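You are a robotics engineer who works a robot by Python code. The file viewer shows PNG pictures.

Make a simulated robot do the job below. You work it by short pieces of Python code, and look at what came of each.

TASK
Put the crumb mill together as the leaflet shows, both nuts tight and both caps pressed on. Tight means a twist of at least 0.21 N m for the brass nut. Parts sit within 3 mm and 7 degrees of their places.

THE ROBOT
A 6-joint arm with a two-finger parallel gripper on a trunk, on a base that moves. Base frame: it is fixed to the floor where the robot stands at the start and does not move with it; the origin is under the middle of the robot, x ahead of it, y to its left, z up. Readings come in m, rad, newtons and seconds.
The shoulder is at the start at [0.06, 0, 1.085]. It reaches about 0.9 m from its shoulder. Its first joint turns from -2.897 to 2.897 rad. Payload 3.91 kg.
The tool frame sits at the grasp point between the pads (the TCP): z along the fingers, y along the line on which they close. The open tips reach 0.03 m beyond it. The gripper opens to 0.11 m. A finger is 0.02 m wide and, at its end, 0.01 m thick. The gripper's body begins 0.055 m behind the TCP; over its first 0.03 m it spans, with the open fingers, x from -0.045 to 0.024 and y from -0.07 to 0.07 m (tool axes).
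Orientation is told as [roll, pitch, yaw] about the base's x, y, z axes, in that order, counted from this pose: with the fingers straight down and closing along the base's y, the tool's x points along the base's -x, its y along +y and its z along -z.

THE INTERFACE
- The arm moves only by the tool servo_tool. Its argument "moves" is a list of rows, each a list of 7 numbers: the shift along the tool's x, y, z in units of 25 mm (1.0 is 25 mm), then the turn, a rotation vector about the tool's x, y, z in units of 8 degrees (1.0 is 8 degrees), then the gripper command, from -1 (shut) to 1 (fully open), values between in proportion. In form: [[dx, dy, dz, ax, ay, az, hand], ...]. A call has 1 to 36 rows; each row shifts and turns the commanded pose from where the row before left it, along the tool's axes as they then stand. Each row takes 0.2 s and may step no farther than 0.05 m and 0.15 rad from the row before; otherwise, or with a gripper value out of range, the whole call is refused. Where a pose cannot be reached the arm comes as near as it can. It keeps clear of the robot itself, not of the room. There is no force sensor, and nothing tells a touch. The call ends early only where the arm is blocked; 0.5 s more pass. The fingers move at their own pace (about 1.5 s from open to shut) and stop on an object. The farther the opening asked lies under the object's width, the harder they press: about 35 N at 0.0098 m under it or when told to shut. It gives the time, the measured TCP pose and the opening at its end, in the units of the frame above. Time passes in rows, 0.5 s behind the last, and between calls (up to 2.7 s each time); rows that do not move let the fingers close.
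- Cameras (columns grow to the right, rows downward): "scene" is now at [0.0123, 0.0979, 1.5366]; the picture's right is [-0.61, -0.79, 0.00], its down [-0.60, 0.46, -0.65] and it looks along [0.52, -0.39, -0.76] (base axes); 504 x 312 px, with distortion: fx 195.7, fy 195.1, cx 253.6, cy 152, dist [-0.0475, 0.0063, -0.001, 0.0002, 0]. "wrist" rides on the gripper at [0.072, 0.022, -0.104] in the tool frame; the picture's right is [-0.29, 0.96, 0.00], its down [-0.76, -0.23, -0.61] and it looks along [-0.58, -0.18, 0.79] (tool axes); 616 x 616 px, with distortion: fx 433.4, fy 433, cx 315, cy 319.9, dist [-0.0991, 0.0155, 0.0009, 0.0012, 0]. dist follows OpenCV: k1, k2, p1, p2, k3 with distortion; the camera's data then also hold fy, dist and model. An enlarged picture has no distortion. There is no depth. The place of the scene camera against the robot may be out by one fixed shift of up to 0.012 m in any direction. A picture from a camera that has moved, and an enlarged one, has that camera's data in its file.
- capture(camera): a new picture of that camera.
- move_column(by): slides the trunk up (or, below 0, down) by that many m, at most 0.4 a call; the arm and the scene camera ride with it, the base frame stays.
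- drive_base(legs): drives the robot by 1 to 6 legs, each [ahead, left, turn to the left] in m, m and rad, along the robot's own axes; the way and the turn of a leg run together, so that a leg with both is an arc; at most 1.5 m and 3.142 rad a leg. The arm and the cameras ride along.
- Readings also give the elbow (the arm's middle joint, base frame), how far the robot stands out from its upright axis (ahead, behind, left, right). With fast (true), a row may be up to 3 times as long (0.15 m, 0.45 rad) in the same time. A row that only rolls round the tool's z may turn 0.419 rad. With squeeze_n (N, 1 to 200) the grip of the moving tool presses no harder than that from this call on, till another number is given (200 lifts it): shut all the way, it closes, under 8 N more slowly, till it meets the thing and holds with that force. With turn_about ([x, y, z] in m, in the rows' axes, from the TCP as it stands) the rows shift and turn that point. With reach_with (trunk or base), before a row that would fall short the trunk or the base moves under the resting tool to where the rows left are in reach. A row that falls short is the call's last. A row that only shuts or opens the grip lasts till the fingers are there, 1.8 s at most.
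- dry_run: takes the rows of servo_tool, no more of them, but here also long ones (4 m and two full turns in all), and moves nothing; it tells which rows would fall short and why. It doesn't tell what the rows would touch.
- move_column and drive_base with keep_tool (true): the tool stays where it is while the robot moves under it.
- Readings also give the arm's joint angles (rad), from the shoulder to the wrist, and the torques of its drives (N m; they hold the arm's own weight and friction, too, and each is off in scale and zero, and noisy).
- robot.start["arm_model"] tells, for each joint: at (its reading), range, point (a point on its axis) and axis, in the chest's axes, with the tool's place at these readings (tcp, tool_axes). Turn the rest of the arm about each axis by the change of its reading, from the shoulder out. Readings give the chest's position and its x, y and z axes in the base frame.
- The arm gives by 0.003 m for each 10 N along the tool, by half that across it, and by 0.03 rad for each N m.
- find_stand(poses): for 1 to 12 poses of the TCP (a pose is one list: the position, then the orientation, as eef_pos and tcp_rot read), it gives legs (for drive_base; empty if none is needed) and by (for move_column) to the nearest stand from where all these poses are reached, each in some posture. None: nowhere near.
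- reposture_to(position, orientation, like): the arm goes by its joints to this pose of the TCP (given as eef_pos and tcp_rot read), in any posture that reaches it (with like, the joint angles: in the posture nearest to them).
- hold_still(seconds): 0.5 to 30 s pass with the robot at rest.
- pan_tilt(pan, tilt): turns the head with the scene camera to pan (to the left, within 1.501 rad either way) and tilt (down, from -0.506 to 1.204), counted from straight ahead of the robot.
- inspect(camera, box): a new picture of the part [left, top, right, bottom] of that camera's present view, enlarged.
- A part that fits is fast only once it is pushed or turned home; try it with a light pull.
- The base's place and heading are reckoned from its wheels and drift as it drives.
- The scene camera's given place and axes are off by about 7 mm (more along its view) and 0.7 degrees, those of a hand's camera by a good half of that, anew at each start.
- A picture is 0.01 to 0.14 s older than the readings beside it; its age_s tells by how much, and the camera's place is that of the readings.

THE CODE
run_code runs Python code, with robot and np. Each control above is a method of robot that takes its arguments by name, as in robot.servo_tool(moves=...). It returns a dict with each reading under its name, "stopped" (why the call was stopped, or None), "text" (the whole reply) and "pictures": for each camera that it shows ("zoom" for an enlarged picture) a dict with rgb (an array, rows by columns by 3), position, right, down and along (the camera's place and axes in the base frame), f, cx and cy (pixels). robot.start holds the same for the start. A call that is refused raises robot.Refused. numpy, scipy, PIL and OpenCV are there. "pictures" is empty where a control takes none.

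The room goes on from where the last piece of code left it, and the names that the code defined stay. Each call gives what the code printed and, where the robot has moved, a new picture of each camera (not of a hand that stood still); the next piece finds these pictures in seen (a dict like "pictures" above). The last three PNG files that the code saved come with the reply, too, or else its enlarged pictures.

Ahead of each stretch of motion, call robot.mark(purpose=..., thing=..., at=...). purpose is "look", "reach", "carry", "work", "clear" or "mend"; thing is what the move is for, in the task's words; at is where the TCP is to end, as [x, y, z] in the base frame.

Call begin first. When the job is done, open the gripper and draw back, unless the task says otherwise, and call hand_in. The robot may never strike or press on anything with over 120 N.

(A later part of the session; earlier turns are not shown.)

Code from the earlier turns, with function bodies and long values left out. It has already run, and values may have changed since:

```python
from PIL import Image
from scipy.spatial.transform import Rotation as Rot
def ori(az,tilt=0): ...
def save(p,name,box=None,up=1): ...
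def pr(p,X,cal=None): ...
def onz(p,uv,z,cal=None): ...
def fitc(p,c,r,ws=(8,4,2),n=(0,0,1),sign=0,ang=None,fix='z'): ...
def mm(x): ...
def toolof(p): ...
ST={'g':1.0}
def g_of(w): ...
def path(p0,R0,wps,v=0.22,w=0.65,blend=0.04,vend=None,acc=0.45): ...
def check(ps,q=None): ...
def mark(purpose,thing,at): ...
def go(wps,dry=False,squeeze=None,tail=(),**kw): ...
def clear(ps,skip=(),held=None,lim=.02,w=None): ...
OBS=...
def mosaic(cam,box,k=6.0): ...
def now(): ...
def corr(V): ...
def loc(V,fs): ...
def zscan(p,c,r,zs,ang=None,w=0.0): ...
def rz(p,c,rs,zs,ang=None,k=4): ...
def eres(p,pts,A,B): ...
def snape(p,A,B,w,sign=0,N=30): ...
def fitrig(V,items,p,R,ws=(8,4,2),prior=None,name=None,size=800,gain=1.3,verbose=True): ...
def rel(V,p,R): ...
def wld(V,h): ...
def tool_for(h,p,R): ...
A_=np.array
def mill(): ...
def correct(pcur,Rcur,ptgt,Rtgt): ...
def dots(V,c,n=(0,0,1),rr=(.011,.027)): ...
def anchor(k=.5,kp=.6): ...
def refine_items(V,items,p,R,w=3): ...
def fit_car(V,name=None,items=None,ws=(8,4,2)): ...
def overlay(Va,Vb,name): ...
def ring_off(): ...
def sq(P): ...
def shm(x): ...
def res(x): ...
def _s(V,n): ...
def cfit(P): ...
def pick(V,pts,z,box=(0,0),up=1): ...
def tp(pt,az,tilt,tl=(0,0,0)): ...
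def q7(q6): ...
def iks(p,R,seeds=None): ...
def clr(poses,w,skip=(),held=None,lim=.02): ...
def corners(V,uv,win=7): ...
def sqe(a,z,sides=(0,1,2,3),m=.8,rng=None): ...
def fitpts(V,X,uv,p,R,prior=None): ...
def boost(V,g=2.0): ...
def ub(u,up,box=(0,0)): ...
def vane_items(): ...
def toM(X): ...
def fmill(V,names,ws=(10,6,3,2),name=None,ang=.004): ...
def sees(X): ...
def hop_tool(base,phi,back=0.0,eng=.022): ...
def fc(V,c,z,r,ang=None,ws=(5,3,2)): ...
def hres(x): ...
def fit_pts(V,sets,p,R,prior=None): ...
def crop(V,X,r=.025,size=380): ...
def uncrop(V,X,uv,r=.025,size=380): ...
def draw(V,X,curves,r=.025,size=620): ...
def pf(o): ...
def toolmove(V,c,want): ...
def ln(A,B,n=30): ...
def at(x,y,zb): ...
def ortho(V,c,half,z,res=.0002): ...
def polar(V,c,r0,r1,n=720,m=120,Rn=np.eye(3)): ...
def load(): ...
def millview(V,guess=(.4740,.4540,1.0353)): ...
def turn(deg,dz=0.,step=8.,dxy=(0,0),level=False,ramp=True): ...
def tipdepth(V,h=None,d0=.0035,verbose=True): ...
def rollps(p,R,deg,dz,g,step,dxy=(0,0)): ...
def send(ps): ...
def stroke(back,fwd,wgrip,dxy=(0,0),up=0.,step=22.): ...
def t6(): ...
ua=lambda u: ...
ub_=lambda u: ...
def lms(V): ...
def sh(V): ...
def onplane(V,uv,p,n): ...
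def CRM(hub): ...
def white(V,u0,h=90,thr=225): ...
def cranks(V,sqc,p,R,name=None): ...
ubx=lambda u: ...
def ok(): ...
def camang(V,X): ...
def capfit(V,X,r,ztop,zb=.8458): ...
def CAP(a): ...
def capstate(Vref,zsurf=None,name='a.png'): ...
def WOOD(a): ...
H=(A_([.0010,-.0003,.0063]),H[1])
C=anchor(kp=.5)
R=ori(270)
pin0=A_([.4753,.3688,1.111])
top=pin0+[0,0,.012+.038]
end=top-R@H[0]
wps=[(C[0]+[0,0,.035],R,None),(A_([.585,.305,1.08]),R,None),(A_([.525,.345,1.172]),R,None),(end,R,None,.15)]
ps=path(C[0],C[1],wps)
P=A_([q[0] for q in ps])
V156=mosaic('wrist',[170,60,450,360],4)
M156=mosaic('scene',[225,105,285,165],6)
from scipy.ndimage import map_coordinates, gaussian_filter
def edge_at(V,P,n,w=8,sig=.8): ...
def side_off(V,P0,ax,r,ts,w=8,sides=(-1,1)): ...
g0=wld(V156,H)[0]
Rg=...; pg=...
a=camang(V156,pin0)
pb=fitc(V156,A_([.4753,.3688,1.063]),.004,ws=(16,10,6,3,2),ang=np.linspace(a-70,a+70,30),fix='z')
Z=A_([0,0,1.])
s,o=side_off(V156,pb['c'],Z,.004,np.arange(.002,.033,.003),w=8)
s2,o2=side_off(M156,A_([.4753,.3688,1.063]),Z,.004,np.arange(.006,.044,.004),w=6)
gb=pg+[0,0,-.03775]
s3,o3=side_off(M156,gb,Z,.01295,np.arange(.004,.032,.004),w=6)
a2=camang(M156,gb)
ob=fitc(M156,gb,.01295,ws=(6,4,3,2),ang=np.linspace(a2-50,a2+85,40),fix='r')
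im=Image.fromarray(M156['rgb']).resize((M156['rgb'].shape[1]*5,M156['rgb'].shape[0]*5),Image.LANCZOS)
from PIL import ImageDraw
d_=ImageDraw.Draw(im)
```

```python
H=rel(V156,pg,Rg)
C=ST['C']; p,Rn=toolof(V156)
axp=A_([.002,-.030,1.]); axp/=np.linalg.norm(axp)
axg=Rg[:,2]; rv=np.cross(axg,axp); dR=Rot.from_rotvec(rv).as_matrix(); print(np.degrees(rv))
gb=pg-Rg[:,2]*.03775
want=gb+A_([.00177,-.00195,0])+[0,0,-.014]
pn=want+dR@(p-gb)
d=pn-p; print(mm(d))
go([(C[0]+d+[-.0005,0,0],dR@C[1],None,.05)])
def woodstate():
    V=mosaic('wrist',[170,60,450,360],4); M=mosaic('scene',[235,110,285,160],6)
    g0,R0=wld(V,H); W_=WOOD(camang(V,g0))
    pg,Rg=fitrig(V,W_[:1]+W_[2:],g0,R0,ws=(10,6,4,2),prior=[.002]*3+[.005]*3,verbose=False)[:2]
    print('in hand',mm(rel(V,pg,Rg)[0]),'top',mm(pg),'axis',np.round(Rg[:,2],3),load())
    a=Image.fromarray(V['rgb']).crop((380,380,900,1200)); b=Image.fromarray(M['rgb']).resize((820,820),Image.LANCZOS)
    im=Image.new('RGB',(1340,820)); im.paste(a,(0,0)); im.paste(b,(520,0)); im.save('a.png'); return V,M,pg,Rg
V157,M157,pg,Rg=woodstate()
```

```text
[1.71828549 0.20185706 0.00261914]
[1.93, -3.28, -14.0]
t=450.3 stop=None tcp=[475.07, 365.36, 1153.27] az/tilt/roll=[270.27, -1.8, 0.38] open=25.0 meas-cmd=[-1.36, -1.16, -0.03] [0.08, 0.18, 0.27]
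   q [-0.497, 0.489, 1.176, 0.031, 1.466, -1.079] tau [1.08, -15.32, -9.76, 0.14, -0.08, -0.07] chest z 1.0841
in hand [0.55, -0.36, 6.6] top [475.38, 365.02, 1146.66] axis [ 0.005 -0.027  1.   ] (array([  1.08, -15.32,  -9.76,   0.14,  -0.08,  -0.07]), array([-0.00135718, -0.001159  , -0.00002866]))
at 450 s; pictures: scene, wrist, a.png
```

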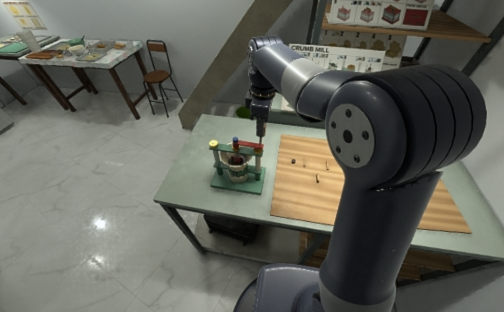

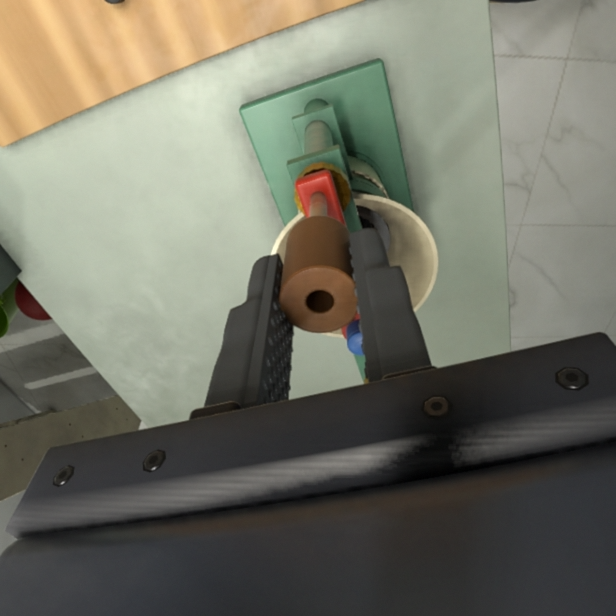

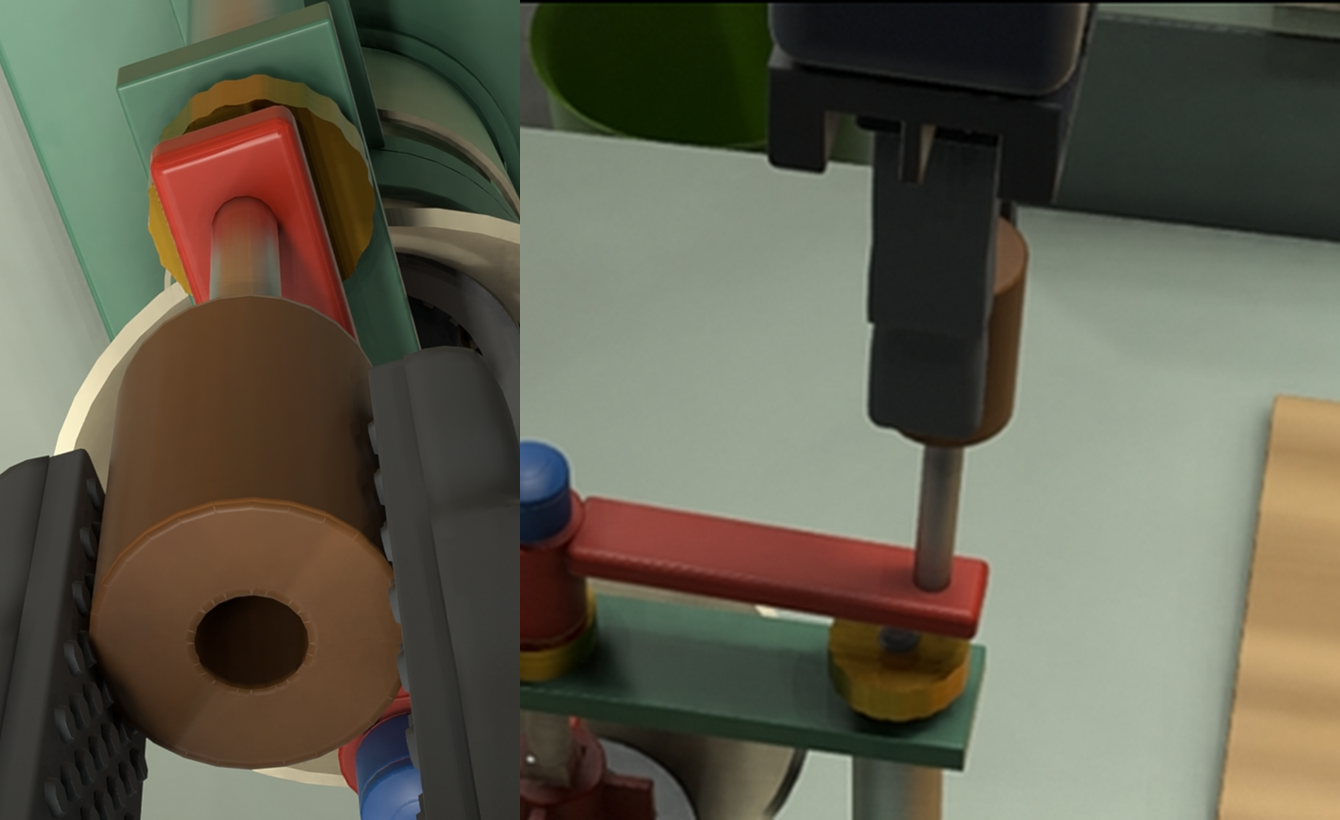

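```python
def pinoff(V,M,pg,Rg,tw,tm):
    ax=Rg[:,2]; gb=pg-ax*.03775
    s,o=side_off(V,gb,-ax,.004,tw,w=10); s=-s; ow=-(o[:,1]+o[:,2])/2
    s2,o2=side_off(M,gb,-ax,.004,tm,w=6); s2=-s2; om=-(o2[:,1]+o2[:,2])/2
    s3,o3=side_off(M,gb,ax,.01295,np.arange(.004,.024,.004),w=6,sides=(-1,)); g=o3[:,1].mean()
    print('wrist',np.round(s,2),np.round(ow,2),'width',np.round(o[:,2]-o[:,1],2)); print('scene',np.round(s2,2),np.round(om,2),'width',np.round(o2[:,2]-o2[:,1],2),'grip',np.round(o3[:,1],2))
pinoff(V157,M157,pg,Rg,np.arange(.038,.053,.003),np.arange(.014,.05,.005))
```

```text
wrist [-0.96  0.29  0.01] [-0.19 -0.19 -0.19 -0.11 -0.22] width [-0.01 -0.05 -0.04 -0.25 -0.19]
scene [-0.12  0.99  0.03] [-0.61 -0.56 -0.41 -0.33 -0.22 -0.14  0.    0.06] width [-0.16 -0.27 -0.27 -0.33 -0.22 -0.27 -0.22 -0.33] grip [-0.47 -0.52 -0.57 -0.51 -0.56]
at 450 s; pictures: none, as the robot has not moved
```

```python
t0,e0=load(); C=ST['C']; axp=A_([.002,-.031,1.]); axp/=np.linalg.norm(axp)
go([(C[0]-axp*.016+[-.0002,0,0],C[1],None,.04)])
V158,M158,pg,Rg=woodstate()
```

```text
t=451.2 stop=None tcp=[474.63, 366.03, 1137.17] az/tilt/roll=[270.25, -1.77, 0.37] open=25.0 meas-cmd=[-1.56, -0.98, -0.13] [0.06, 0.16, 0.24]
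   q [-0.499, 0.497, 1.21, 0.031, 1.424, -1.077] tau [0.91, -15.57, -9.6, 0.01, -0.1, -0.04] chest z 1.0841
in hand [0.98, -0.3, 6.06] top [474.9, 365.24, 1131.08] axis [ 0.01  -0.027  1.   ] (array([  0.91, -15.57,  -9.6 ,   0.01,  -0.1 ,  -0.04]), array([-0.00156231, -0.00098214, -0.00013359]))
at 451 s; pictures: scene, wrist, a.png
```

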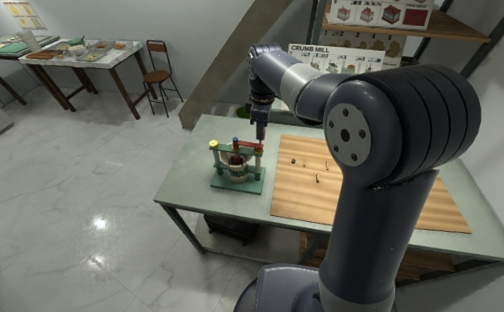

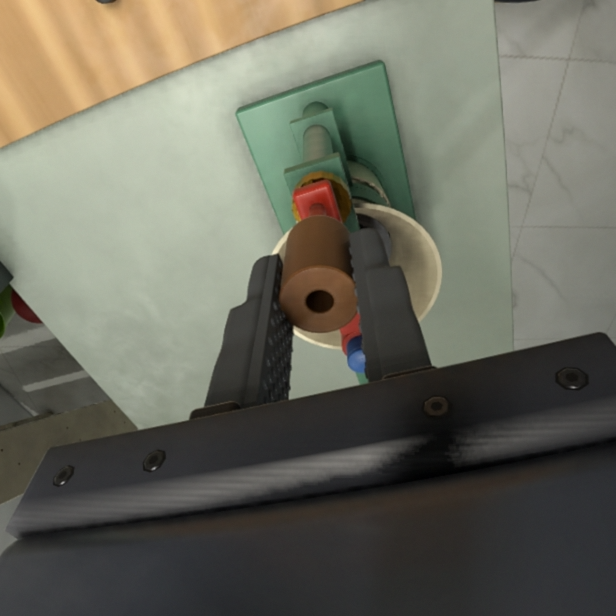

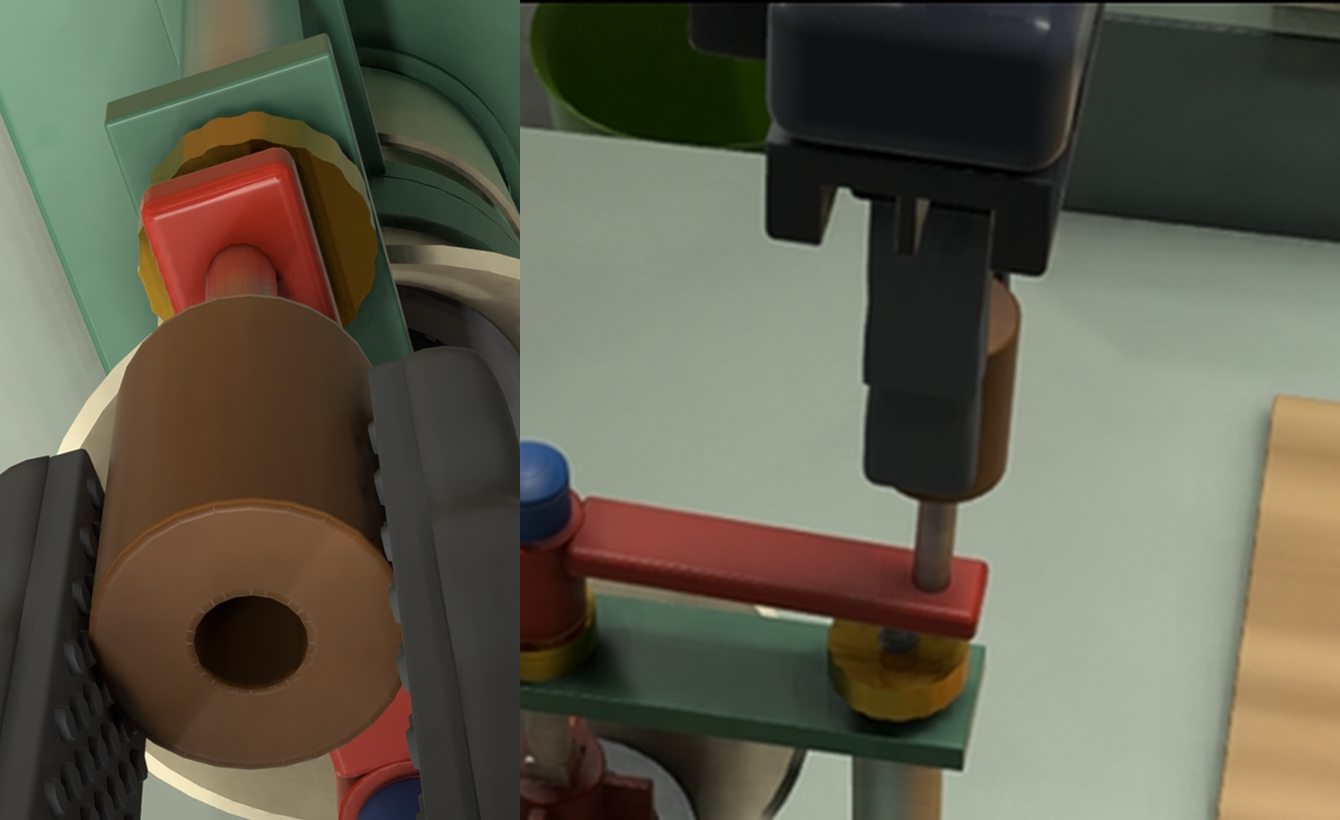

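```python
C=ST['C']
go([(C[0]-axp*.033+[.0002,-.0002,0],C[1],None,.06)])
V159,M159,pg,Rg=woodstate()
```

```text
t=452.4 stop=None tcp=[474.2, 366.8, 1103.89] az/tilt/roll=[270.32, -1.77, 0.42] open=25.0 meas-cmd=[-2.13, -1.04, -0.43] [0.05, 0.21, 0.31]
   q [-0.501, 0.524, 1.276, 0.033, 1.332, -1.08] tau [0.63, -15.17, -9.47, -0.16, 0.15, 0.03] chest z 1.0841
in hand [1.07, -0.23, 5.97] top [474.39, 365.91, 1097.89] axis [ 0.009 -0.027  1.   ] (array([  0.63, -15.17,  -9.47,  -0.16,   0.15,   0.03]), array([-0.00213275, -0.00104024, -0.00043162]))
at 452 s; pictures: scene, wrist, a.png
```

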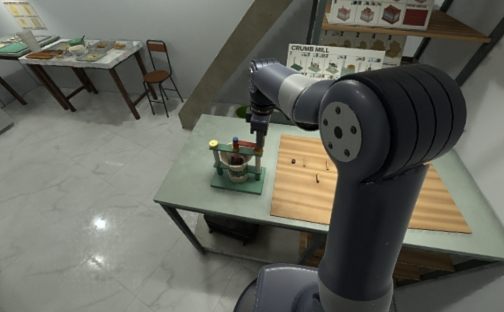

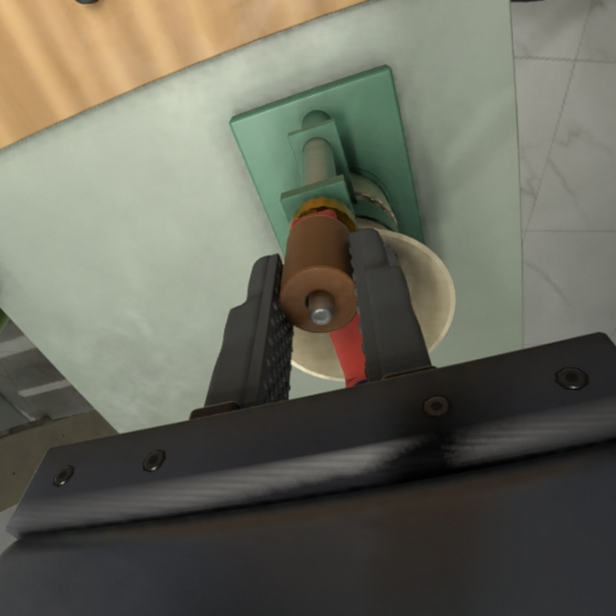

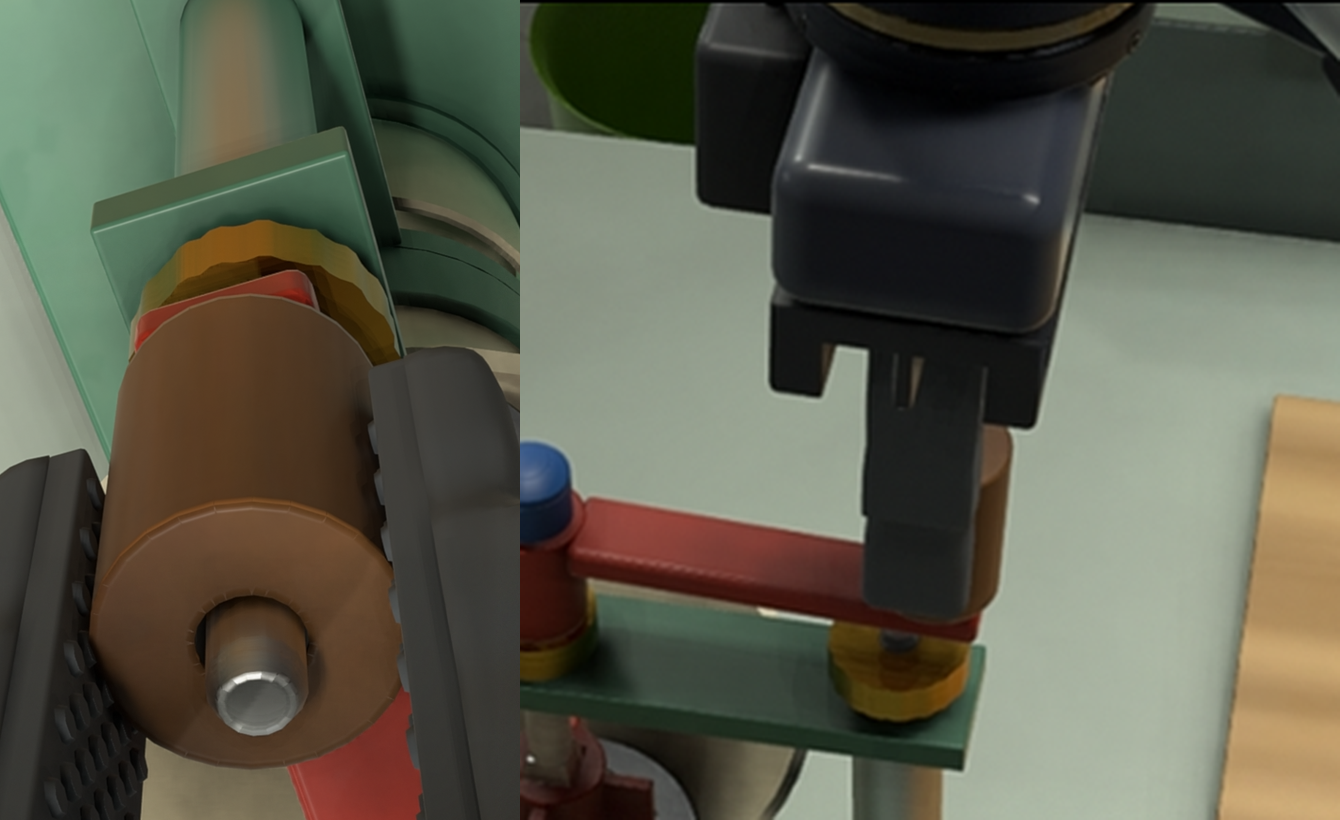

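```python
u=A_([380+258,380+701.]); 
best=min(((np.linalg.norm(pr(V159,pg+Rg[:,2]*t+A_([dx,0,0]))[0]-u),t,dx) for t in np.arange(.003,.014,.0001) for dx in np.arange(-.001,.001,.0001)))
print(best)
h,_=pf(fitc(V159,A_([.4752,.455,.9995]),.0602,ws=(16,10,6,3),fix='r'))
tip=pg+Rg[:,2]*best[1]+A_([best[2],0,0]); print('tip',mm(tip),'tip-hopper',mm(tip-h),'griptop-hopper',mm(pg-h))
C=ST['C']; R=ori(270); blk=A_([.5996,.2346,.8574])
wps=[(C[0]+[0,-.001,.040],C[1],None,.12),(A_([.535,.33,1.135]),R,None),(A_([.593,.245,1.0]),R,None),(blk+[0,0,.0385],R,None,.15)]
OBS['woodM']=(.4745,.3665,.013,1.058,1.098); OBS['pinM']=(.4745,.3660,.004,1.06,1.108)
ST['g_']=ST['g']; ST['g']=g_of(.038); ps=path(C[0],C[1],wps); ST['g']=ST['g_']; print(len(ps)); print(clear(ps,w=.038))
```

```text
(np.float64(0.21650944918999926), np.float64(0.007799999999999992), np.float64(-0.0004999999999999998))
[473.77, 454.71, 998.7] r 60.20 frac 0.33 rms 0.48
tip [473.96, 365.7, 1105.68] tip-hopper [0.19, -89.01, 106.98] griptop-hopper [0.62, -88.8, 99.18]
13
clearance mm: {'pinM/finger': (1.9, 0.11), 'woodM/finger': (4.3, 0.0), 'black/finger': (9.5, 0.96)}
None
at 452 s; pictures: none, as the robot has not moved
```

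```python
C=ST['C']; pd=C[0]-axp*.001; g1=g_of(.038)
wps=[(C[0]+[-.001,-.002,.056],C[1],None,.15),(A_([.535,.33,1.15]),R,None),(A_([.593,.245,1.0]),R,None),(blk+[0,0,.0385],R,None,.15)]
g_old=ST['g']; ST['g']=g1; ps2=path(pd,C[1],wps,blend=.02); ST['g']=g_old
print(np.round(A_([q[0] for q in ps2])*1000)); clear(ps2,w=.038)
mark('clear','wooden grip',ps2[2][0])
send([(pd,C[1],g_old),(pd,C[1],g1)]+ps2[:3])
mark('reach','black cap',blk+[0,0,.021])
send(ps2[3:])
V160=mosaic('wrist',[190,120,450,380],4)
M160=mosaic('scene',[200,120,280,195],6); Image.fromarray(M160['rgb']).resize((M160['rgb'].shape[1]*2,M160['rgb'].shape[0]*2),Image.LANCZOS).save('m.png')
bt,bb=capfit(V160,blk,.009,.8575); print(mm(toolmove(V160,bt,[0,-.0002,.0212])))
```

```text
[[ 476.  367. 1114.]
 [ 476.  367. 1141.]
 [ 486.  360. 1158.]
 [ 520.  339. 1153.]
 [ 543.  318. 1129.]
 [ 557.  298. 1093.]
 [ 571.  277. 1057.]
 [ 585.  257. 1021.]
 [ 593.  245.  992.]
 [ 595.  241.  962.]
 [ 597.  238.  933.]
 [ 599.  236.  907.]
 [ 600.  235.  896.]]
clearance mm: {'woodM/finger': (4.5, 0.0), 'black/finger': (9.5, 0.96), 'pinM/finger': (13.4, 0.0)}
t=454.0 stop=None tcp=[483.24, 358.94, 1157.14] az/tilt/roll=[270.27, -1.86, 0.01] open=38.0 meas-cmd=[-2.28, -0.82, -0.41] [0.43, -0.16, 0.26]
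   q [-0.478, 0.496, 1.154, 0.03, 1.477, -1.096] tau [1.03, -14.77, -9.77, 0.02, -0.06, -0.04] chest z 1.0841
t=456.6 stop=None tcp=[599.71, 233.25, 894.38] az/tilt/roll=[269.99, -0.15, -0.12] open=38.0 meas-cmd=[0.11, -1.35, -1.52] [0.14, -0.12, -0.01]
   q [-0.185, 0.983, 1.178, 0.003, 0.977, -1.384] tau [0.58, -21.06, -7.12, -0.09, 0.08, 0.03] chest z 1.0847
bottom [600.59, 235.35, 845.8] r 8.97 f 1.00 top [600.58, 235.34, 857.5] r 9.01 f 1.00 h 11.70
[0.62, 2.03, -15.68]
at 457 s; pictures: scene, wrist, m.png
```

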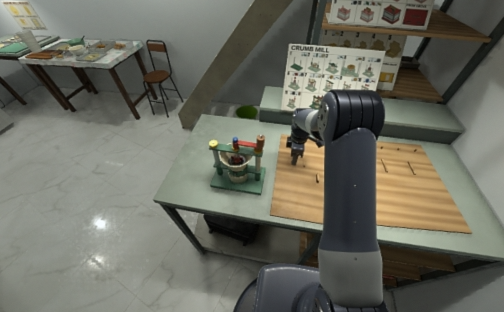

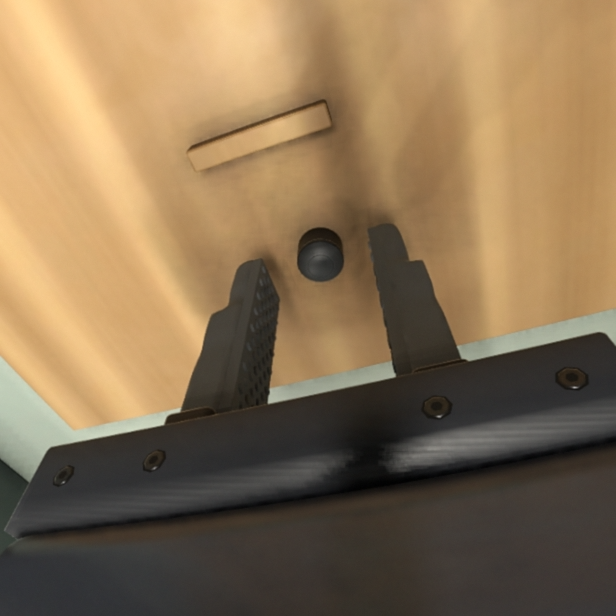

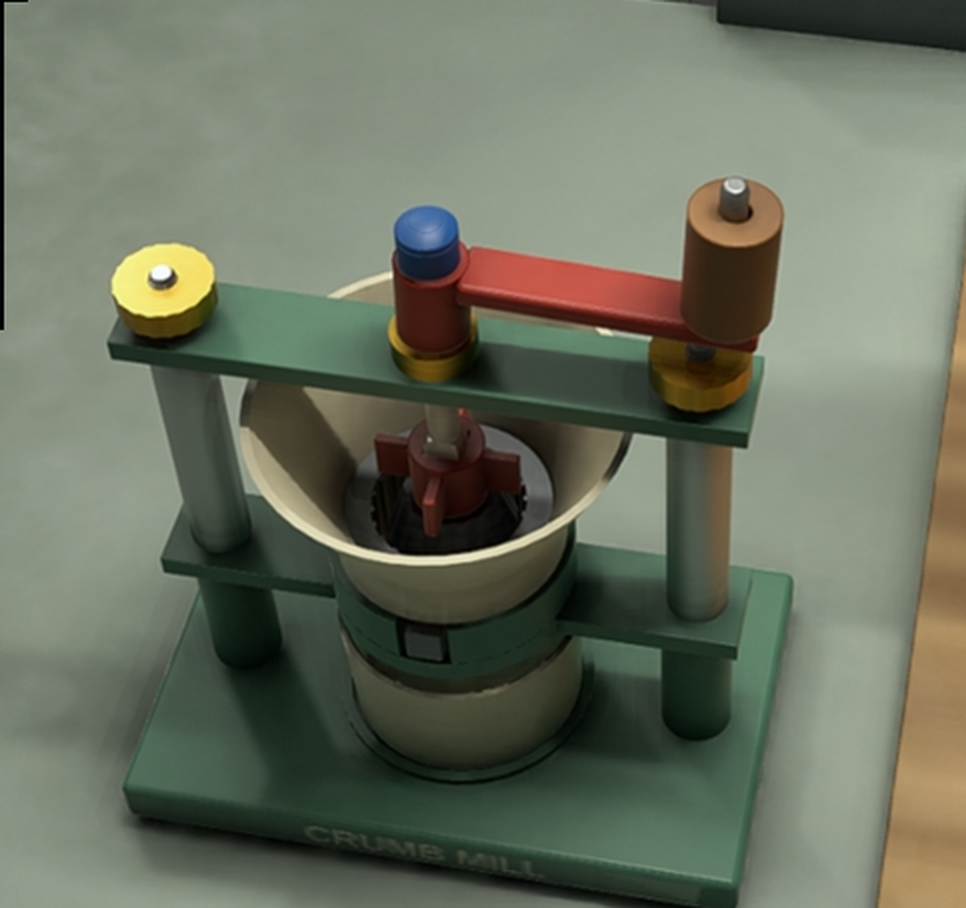

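```python
C=ST['C']; d=toolmove(V160,bt,[0,-.0002,.0212])
go([(C[0]+[d[0],d[1]-.0004,-.008],C[1],None,.06),(C[0]+d+[0,-.0004,0],C[1],None,.05)],tail=[g_of(.008)])
V161=mosaic('wrist',[190,120,450,380],4); save(V161['rgb'],'a.png',(300,350,800,850),2)
bt2,bb2=capfit(V161,bt,.009,.8575); H=rel(V161,bt2,np.eye(3)); print(mm(H[0]))
```

```text
t=458.1 stop=None tcp=[600.95, 236.03, 880.03] az/tilt/roll=[270.0, -0.07, -0.0] open=17.1 meas-cmd=[0.72, -0.2, -0.19] [0.07, -0.0, 0.0]
   q [-0.19, 1.012, 1.169, 0.002, 0.96, -1.379] tau [0.85, -20.7, -7.57, -0.02, 0.03, 0.05] chest z 1.0847
bottom [601.17, 234.4, 845.8] r 8.69 f 0.80 top [601.06, 234.44, 857.9] r 8.93 f 0.78 h 12.10
[1.62, -0.12, 22.12]
at 458 s; pictures: scene, wrist, a.png
```

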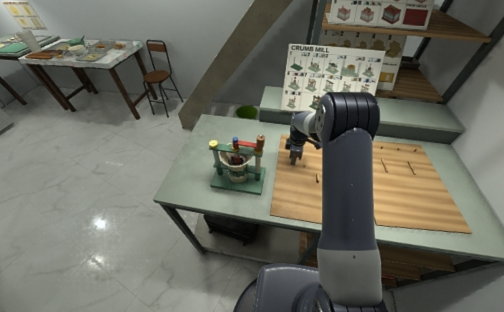

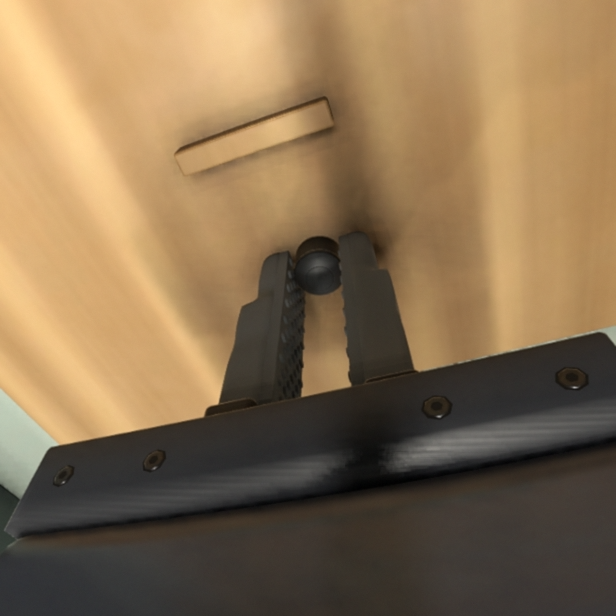

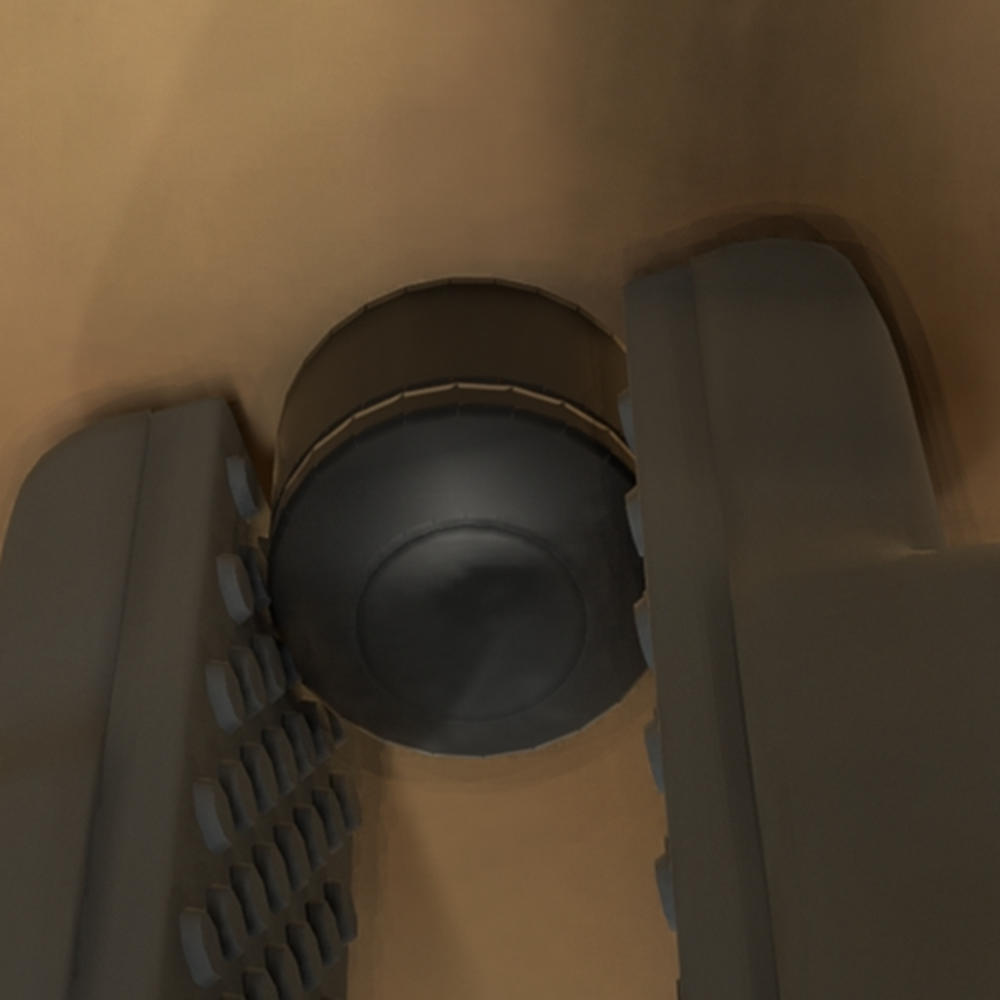

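```python
OBS.pop('black',None)
p,Rr=fitrig(V161,CAP(camang(V161,bt2)),bt2,np.eye(3),ws=(10,6,4,2),prior=[.002]*3+[.005]*3,verbose=True)[:2]; print(mm(rel(V161,p,Rr)[0]))
C=anchor(kp=.5)
axp=A_([.003,-.031,1.]); axp/=np.linalg.norm(axp)
Rt=Rot.from_rotvec(np.cross([0,0,1.],axp)).as_matrix()@ori(270)
tipW=A_([.4748,.3660,1.1065])
end=tipW+axp*(.024+.01185)-Rt@H[0]+[.0012,.0008,0]
wps=[(C[0]+[0,0,.035],C[1],None),(A_([.565,.285,1.08]),Rt,None),(A_([.520,.335,1.168]),Rt,None),(end,Rt,None,.15)]
ps=path(C[0],C[1],wps); print(len(ps),mm(end)); print(check(ps)[:,6].max()); clear(ps,w=.018)
mark('carry','black cap',end-axp*.033)
send(ps)
V162=mosaic('wrist',[170,60,450,360],4); M162=mosaic('scene',[235,110,285,160],6)
def two(V,M,box=(380,420,900,1040)):
    a=Image.fromarray(V['rgb']).crop(box); a=a.resize((int(a.width*1.5),int(a.height*1.5)),Image.LANCZOS); b=Image.fromarray(M['rgb']).resize((a.height,a.height),Image.LANCZOS)
    im=Image.new('RGB',(a.width+a.height,a.height)); im.paste(a,(0,0)); im.paste(b,(a.width,0)); im.save('a.png')
two(V162,M162)
```

```text
rig [601.23, 235.03, 856.93] yaw 0.00 lean [ 0.02 -0.02] [(40, 0.95, -0.0), (33, 0.91, -0.0)]
[1.03, -0.28, 23.09]
12 [476.06, 366.63, 1164.5]
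1.924784902808446e-05
clearance mm: {'table/finger': (15.6, 0.0)}
t=460.9 stop=None tcp=[474.88, 364.93, 1164.04] az/tilt/roll=[269.93, -1.82, -0.02] open=17.1 meas-cmd=[-1.17, -1.7, -0.45] [0.04, -0.2, -0.07]
   q [-0.501, 0.476, 1.161, 0.028, 1.487, -1.068] tau [0.94, -15.27, -9.7, 0.12, -0.07, -0.1] chest z 1.0851
at 461 s; pictures: scene, wrist, a.png
```

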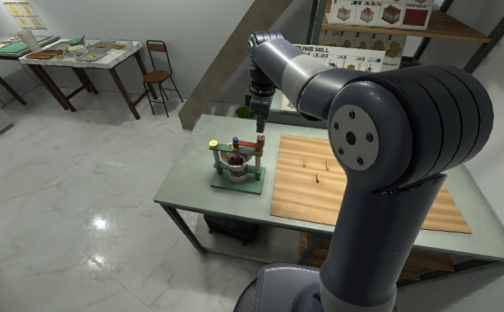

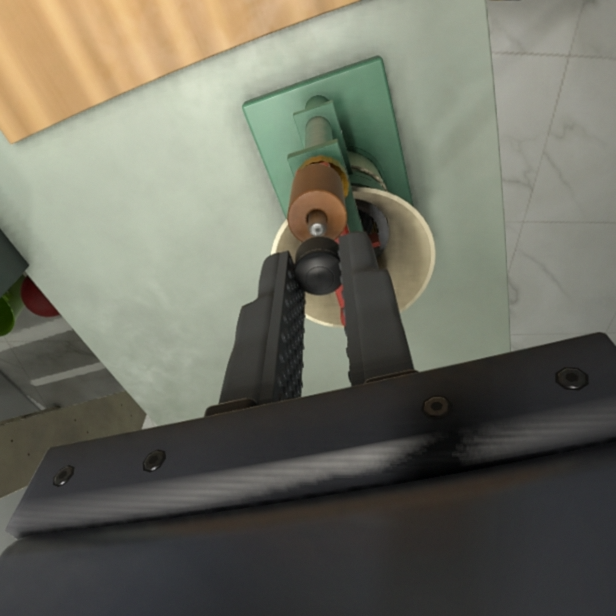

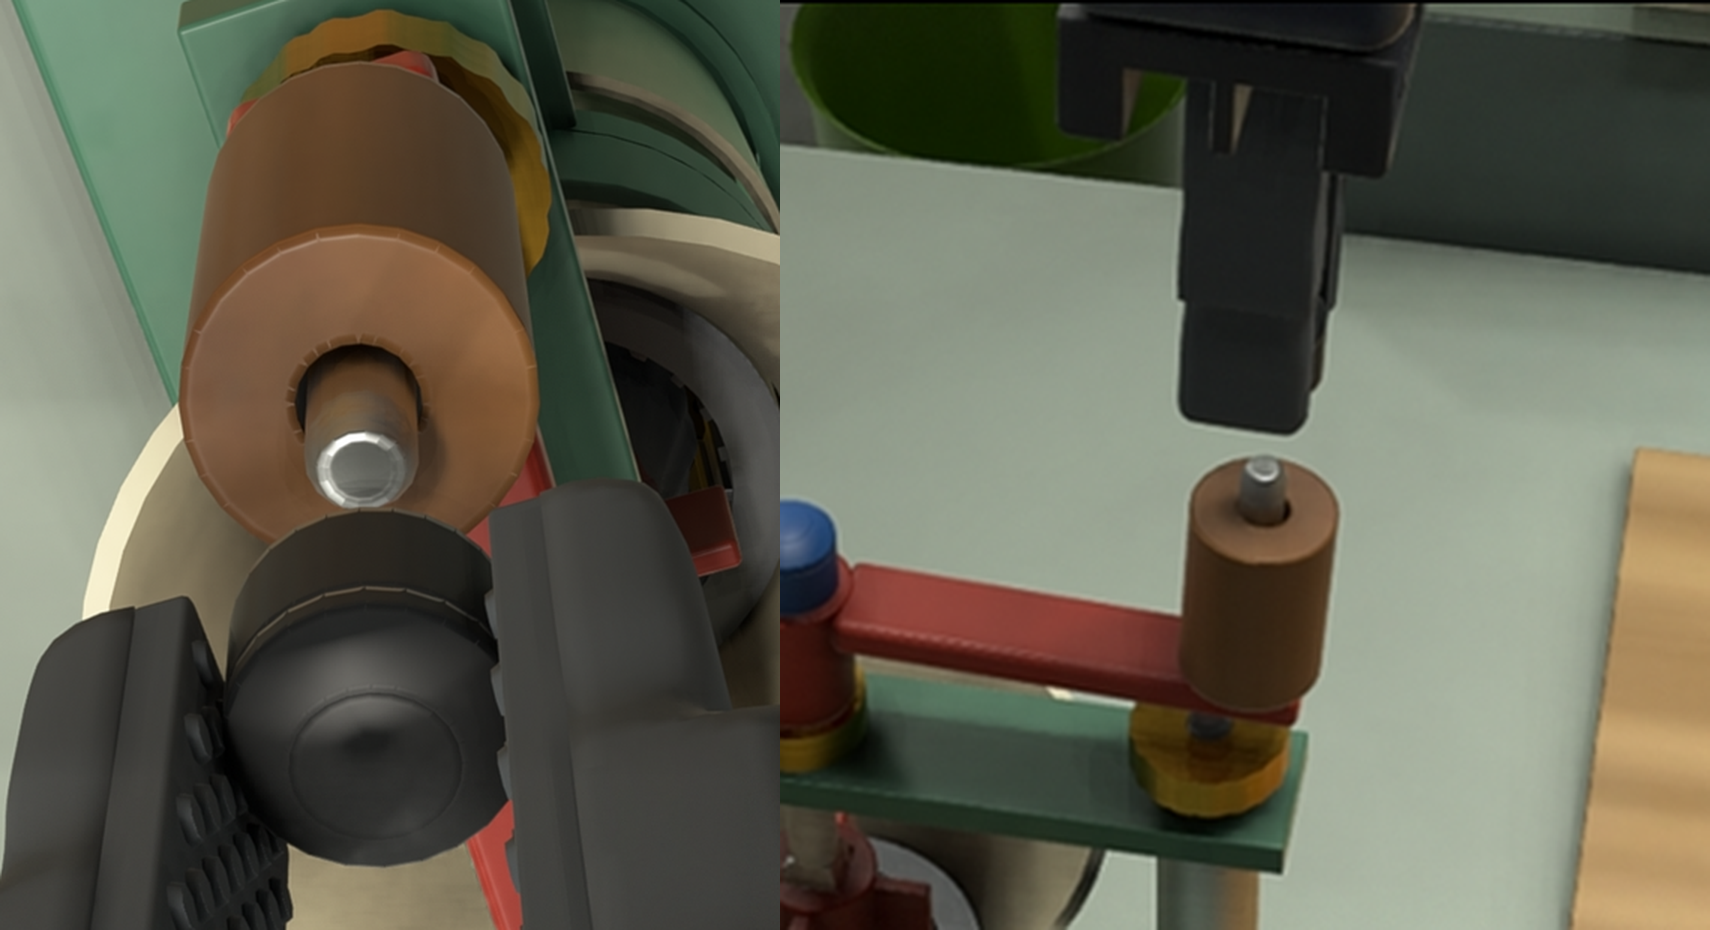

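```python
def blackstate(V,tipvis=False):
    c0,R0=wld(V,H); a=camang(V,c0)
    pc,Rc=fitrig(V,CAP(a),c0,R0,ws=(10,6,4,2),prior=[.002]*3+[.005]*3,verbose=False)[:2]
    w0=A_([.4748,.3662,1.097]); Rw=Rot.from_rotvec(np.cross([0,0,1.],axp)).as_matrix(); a=camang(V,w0)
    Wm=[('c',A_([0,0,-.0004]),.01295,0,np.r_[np.linspace(a-125,a-88,15),np.linspace(a+88,a+125,15)]),('c',A_([0,0,-.03775]),.01295,0,np.linspace(a-60,a+60,40)),('c',A_([0,0,-.0006]),.01295,0,np.linspace(a-60,a+60,30))]
    pw,Rw=fitrig(V,Wm,w0,Rw,ws=(14,10,6,4,2),prior=[.003]*3+[.02,.02,.005],verbose=True)[:2]
    print('cap in hand',mm(rel(V,pc,Rc)[0]),'axis',np.round(Rc[:,2],3),'wood in tool',mm(rel(V,pw,Rw)[0]))
    return pc,Rc,pw,Rw
pc,Rc,pw,Rw=blackstate(V162)
h,_=pf(fitc(V162,A_([.4752,.455,.9995]),.0602,ws=(16,10,6,3),fix='r'))
u=A_([380+360/1.5,420+468.5/1.5])
for t in (.0085,.009,.0095,.01):
    tip=onz(V162,u,pw[2]+t); print(t,mm(tip-pw),'tip-hopper',mm(tip-h),'tip in tool',mm(rel(V162,tip,np.eye(3))[0]))
print('wood-hopper',mm(pw-h))
```

```text
rig [476.19, 366.02, 1095.39] yaw 0.00 lean [ 0.32 -1.46] [(28, 0.86, 0.1), (35, 0.91, -0.1), (26, 0.73, -0.2)]
cap in hand [0.26, -0.49, 24.11] axis [-0.001 -0.031  1.   ] wood in tool [1.08, -1.28, 68.66]
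[475.1, 454.58, 998.42] r 60.20 frac 0.58 rms 0.23
0.0085 [0.01, 0.19, 8.5] tip-hopper [1.1, -88.37, 105.47] tip in tool [0.62, -1.29, 60.17]
0.009 [-0.06, -0.06, 9.0] tip-hopper [1.03, -88.61, 105.97] tip in tool [0.85, -1.22, 59.66]
0.0095 [-0.14, -0.31, 9.5] tip-hopper [0.95, -88.86, 106.47] tip in tool [1.09, -1.15, 59.15]
0.01 [-0.21, -0.56, 10.0] tip-hopper [0.88, -89.11, 106.97] tip in tool [1.32, -1.08, 58.64]
wood-hopper [1.09, -88.56, 96.97]
at 461 s; pictures: none, as the robot has not moved
```

```python
def fingeredge(M,V,w):
    p,R=toolof(V); out=[]
    for z in (.016,.019,.022,.025):
        P=p+R@A_([-.010,w/2+.001,z]); v=P-M['position']; s=np.cross(-R[:,2],v); s/=np.linalg.norm(s)
        n=pr(M,P+s*.001)[0]-pr(M,P)[0]; k=np.linalg.norm(n); e=edge_at(M,P,n/k,8); out.append(e[0]/k)
    return np.round(out,2),np.round(s,2)
def axoff(M,V,xy,zs,r):
    p,R=toolof(V); s,o=side_off(M,p+R@A_([xy[0],xy[1],0]),R[:,2],r,zs,w=8); return np.round(-(o[:,1]+o[:,2])/2,2),np.round(-s,2)
print('with the grip: finger',fingeredge(M157,V157,.025),'pin',axoff(M157,V157,(.0008,-.0003),np.arange(.06,.09,.005),.004))
print('now: finger',fingeredge(M162,V162,.0171),'wood',axoff(M162,V162,(.0008,-.0003),np.arange(.072,.098,.005),.01295),'pin',axoff(M162,V162,(.0008,-.0003),np.arange(.063,.068,.002),.004))
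```

```text
with the grip: finger (array([1.7 , 1.86, 1.86, 1.92]), array([-0.14,  0.99,  0.03])) pin (array([-0.61, -0.54, -0.46, -0.38, -0.3 , -0.14]), array([-0.11,  0.99,  0.03]))
now: finger (array([2.23, 2.39, 2.5 , 2.46]), array([-0.14,  0.99,  0.03])) wood (array([-0.96, -0.89, -0.81, -0.71, -0.63, -0.72]), array([-0.11,  0.99,  0.03])) pin (array([-0.79, -0.69, -0.8 ]), array([-0.11,  0.99,  0.03]))
at 461 s; pictures: none, as the robot has not moved
```

```python
H=(A_([.0008,-.0003,.0232]),H[1]); C=ST['C']
go([(C[0]+[.0007,-.0005,0]-axp*.010,C[1],None,.05),(C[0]+[.0007,-.0005,0]-axp*.022,C[1],None,.05)])
V163=mosaic('wrist',[170,60,450,360],4); M163=mosaic('scene',[235,110,285,160],6); two(V163,M163)
pc,Rc,pw,Rw=blackstate(V163); print(load())
print('finger',fingeredge(M163,V163,.0171),'wood',axoff(M163,V163,(.0008,-.0003),np.arange(.055,.08,.005),.01295))
```

```text
t=461.7 stop=None tcp=[476.32, 364.81, 1142.72] az/tilt/roll=[269.95, -1.89, 0.04] open=17.1 meas-cmd=[-0.37, -2.0, 0.21] [0.11, -0.13, -0.05]
   q [-0.499, 0.492, 1.204, 0.03, 1.429, -1.072] tau [0.92, -15.18, -9.46, -0.02, -0.04, 0.0] chest z 1.0851
rig [475.76, 364.19, 1098.59] yaw 0.00 lean [-0.36 -1.82] [(14, 0.57, 0.2), (37, 0.86, -0.0), (24, 0.75, -0.0)]
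cap in hand [0.17, -0.52, 24.31] axis [ 0.    -0.032  1.   ] wood in tool [2.08, 0.53, 44.09]
(array([  0.92, -15.18,  -9.46,  -0.02,  -0.04,   0.  ]), array([-0.00036976, -0.00199621,  0.00021455]))
finger (array([2.7 , 2.92, 2.93, 2.99]), array([-0.14,  0.99,  0.03])) wood (array([0.03, 0.08, 0.14, 0.27, 0.25]), array([-0.11,  0.99,  0.03]))
at 462 s; pictures: scene, wrist, a.png
```

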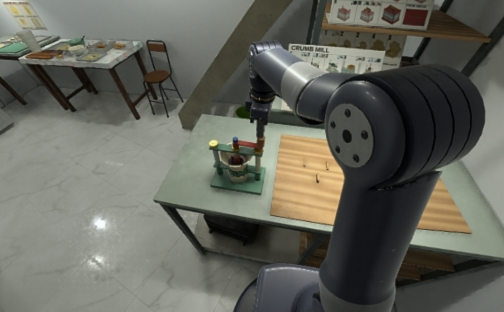

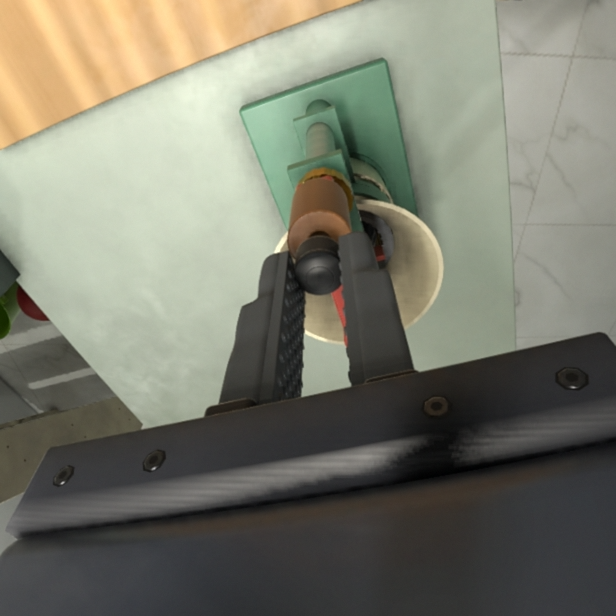

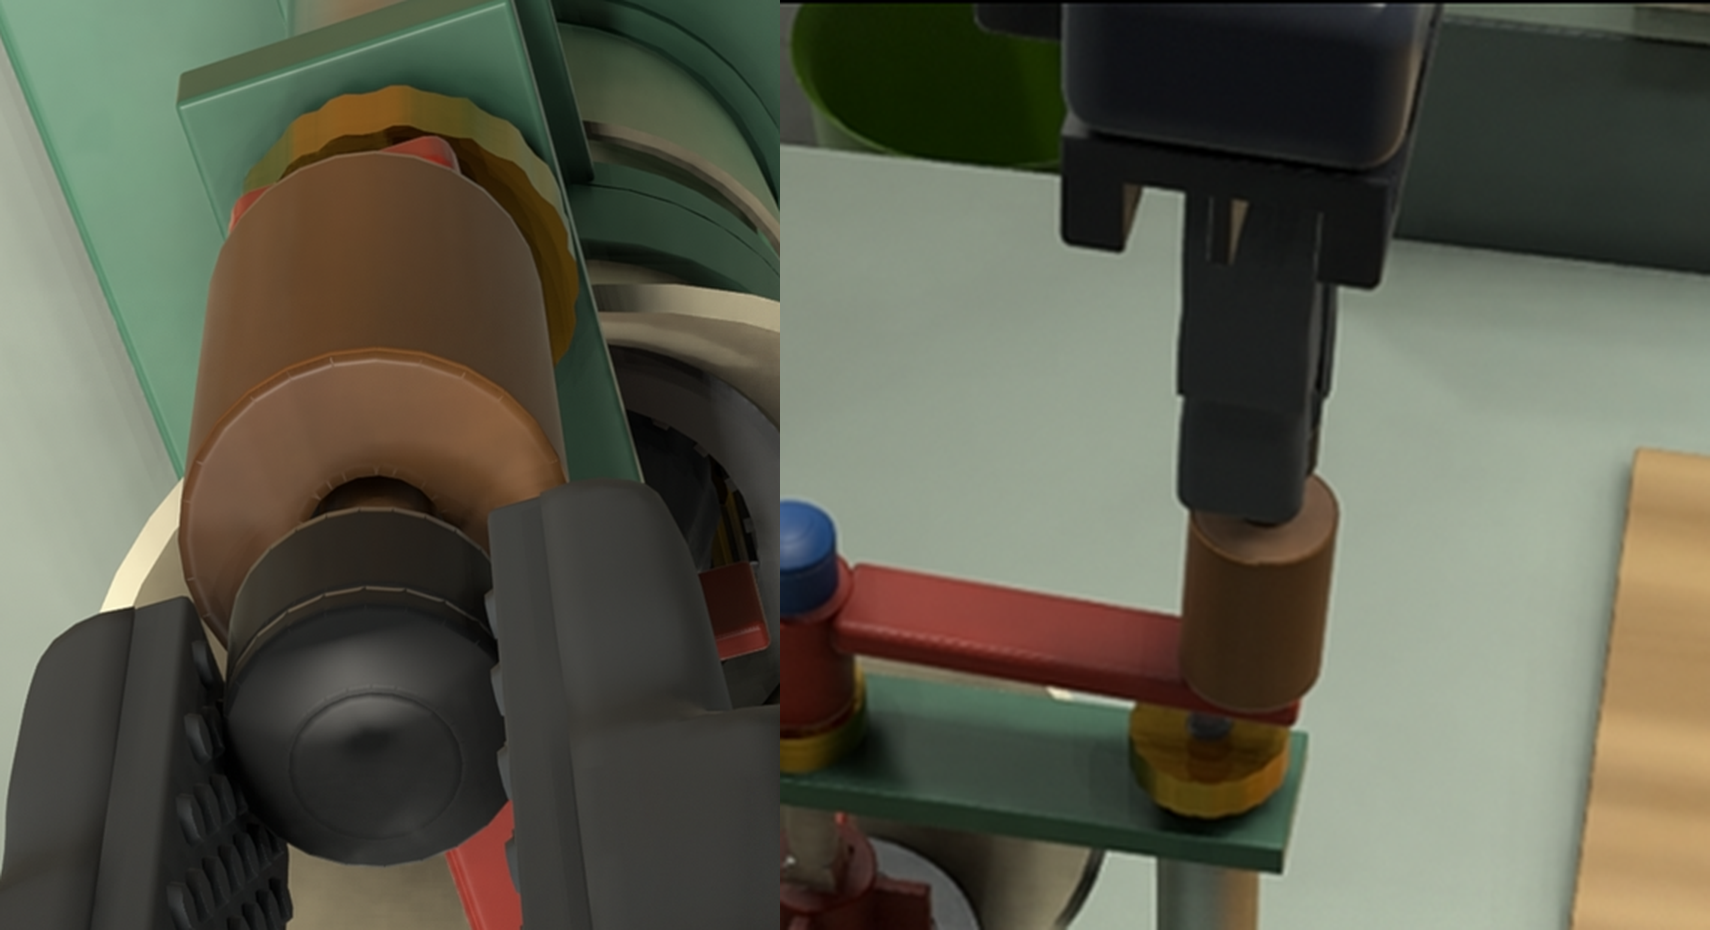

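```python
t0,e0=load(); C=ST['C']
mark('work','black cap',C[0]-axp*.012)
go([(C[0]+[-.0004,0,0]-axp*.008,C[1],None,.025)])
def bstate(Vref):
    V=mosaic('wrist',[170,60,450,360],4); M=mosaic('scene',[235,110,285,160],6)
    overlay(Vref,V,'o.png'); save(np.array(Image.open('o.png')),'o.png',(380,420,900,1040),1.5); two(V,M)
    h,_=pf(fitc(V,A_([.4752,.455,.9995]),.0602,ws=(16,10,6,3),fix='r'))
    t,e=load(); print('cap-hopper',mm(wld(V,H)[0]-h),'dtau',np.round(t-t0,2),'de',mm(e-e0)); return V,M
V164,M164=bstate(V163)
```

```text
t=462.4 stop=None tcp=[476.02, 365.91, 1135.26] az/tilt/roll=[269.93, -1.9, -0.01] open=17.1 meas-cmd=[-0.25, -1.15, 0.74] [0.13, -0.18, -0.07]
   q [-0.501, 0.496, 1.22, 0.03, 1.408, -1.07] tau [0.41, -15.39, -9.52, 0.08, -0.06, 0.04] chest z 1.0851
[474.76, 457.85, 992.46] r 60.20 frac 0.32 rms 0.48
cap-hopper [1.56, -91.98, 119.58] dtau [-0.51 -0.21 -0.06  0.1  -0.02  0.04] de [0.12, 0.85, 0.53]
at 462 s; pictures: scene, wrist, o.png, a.png
```

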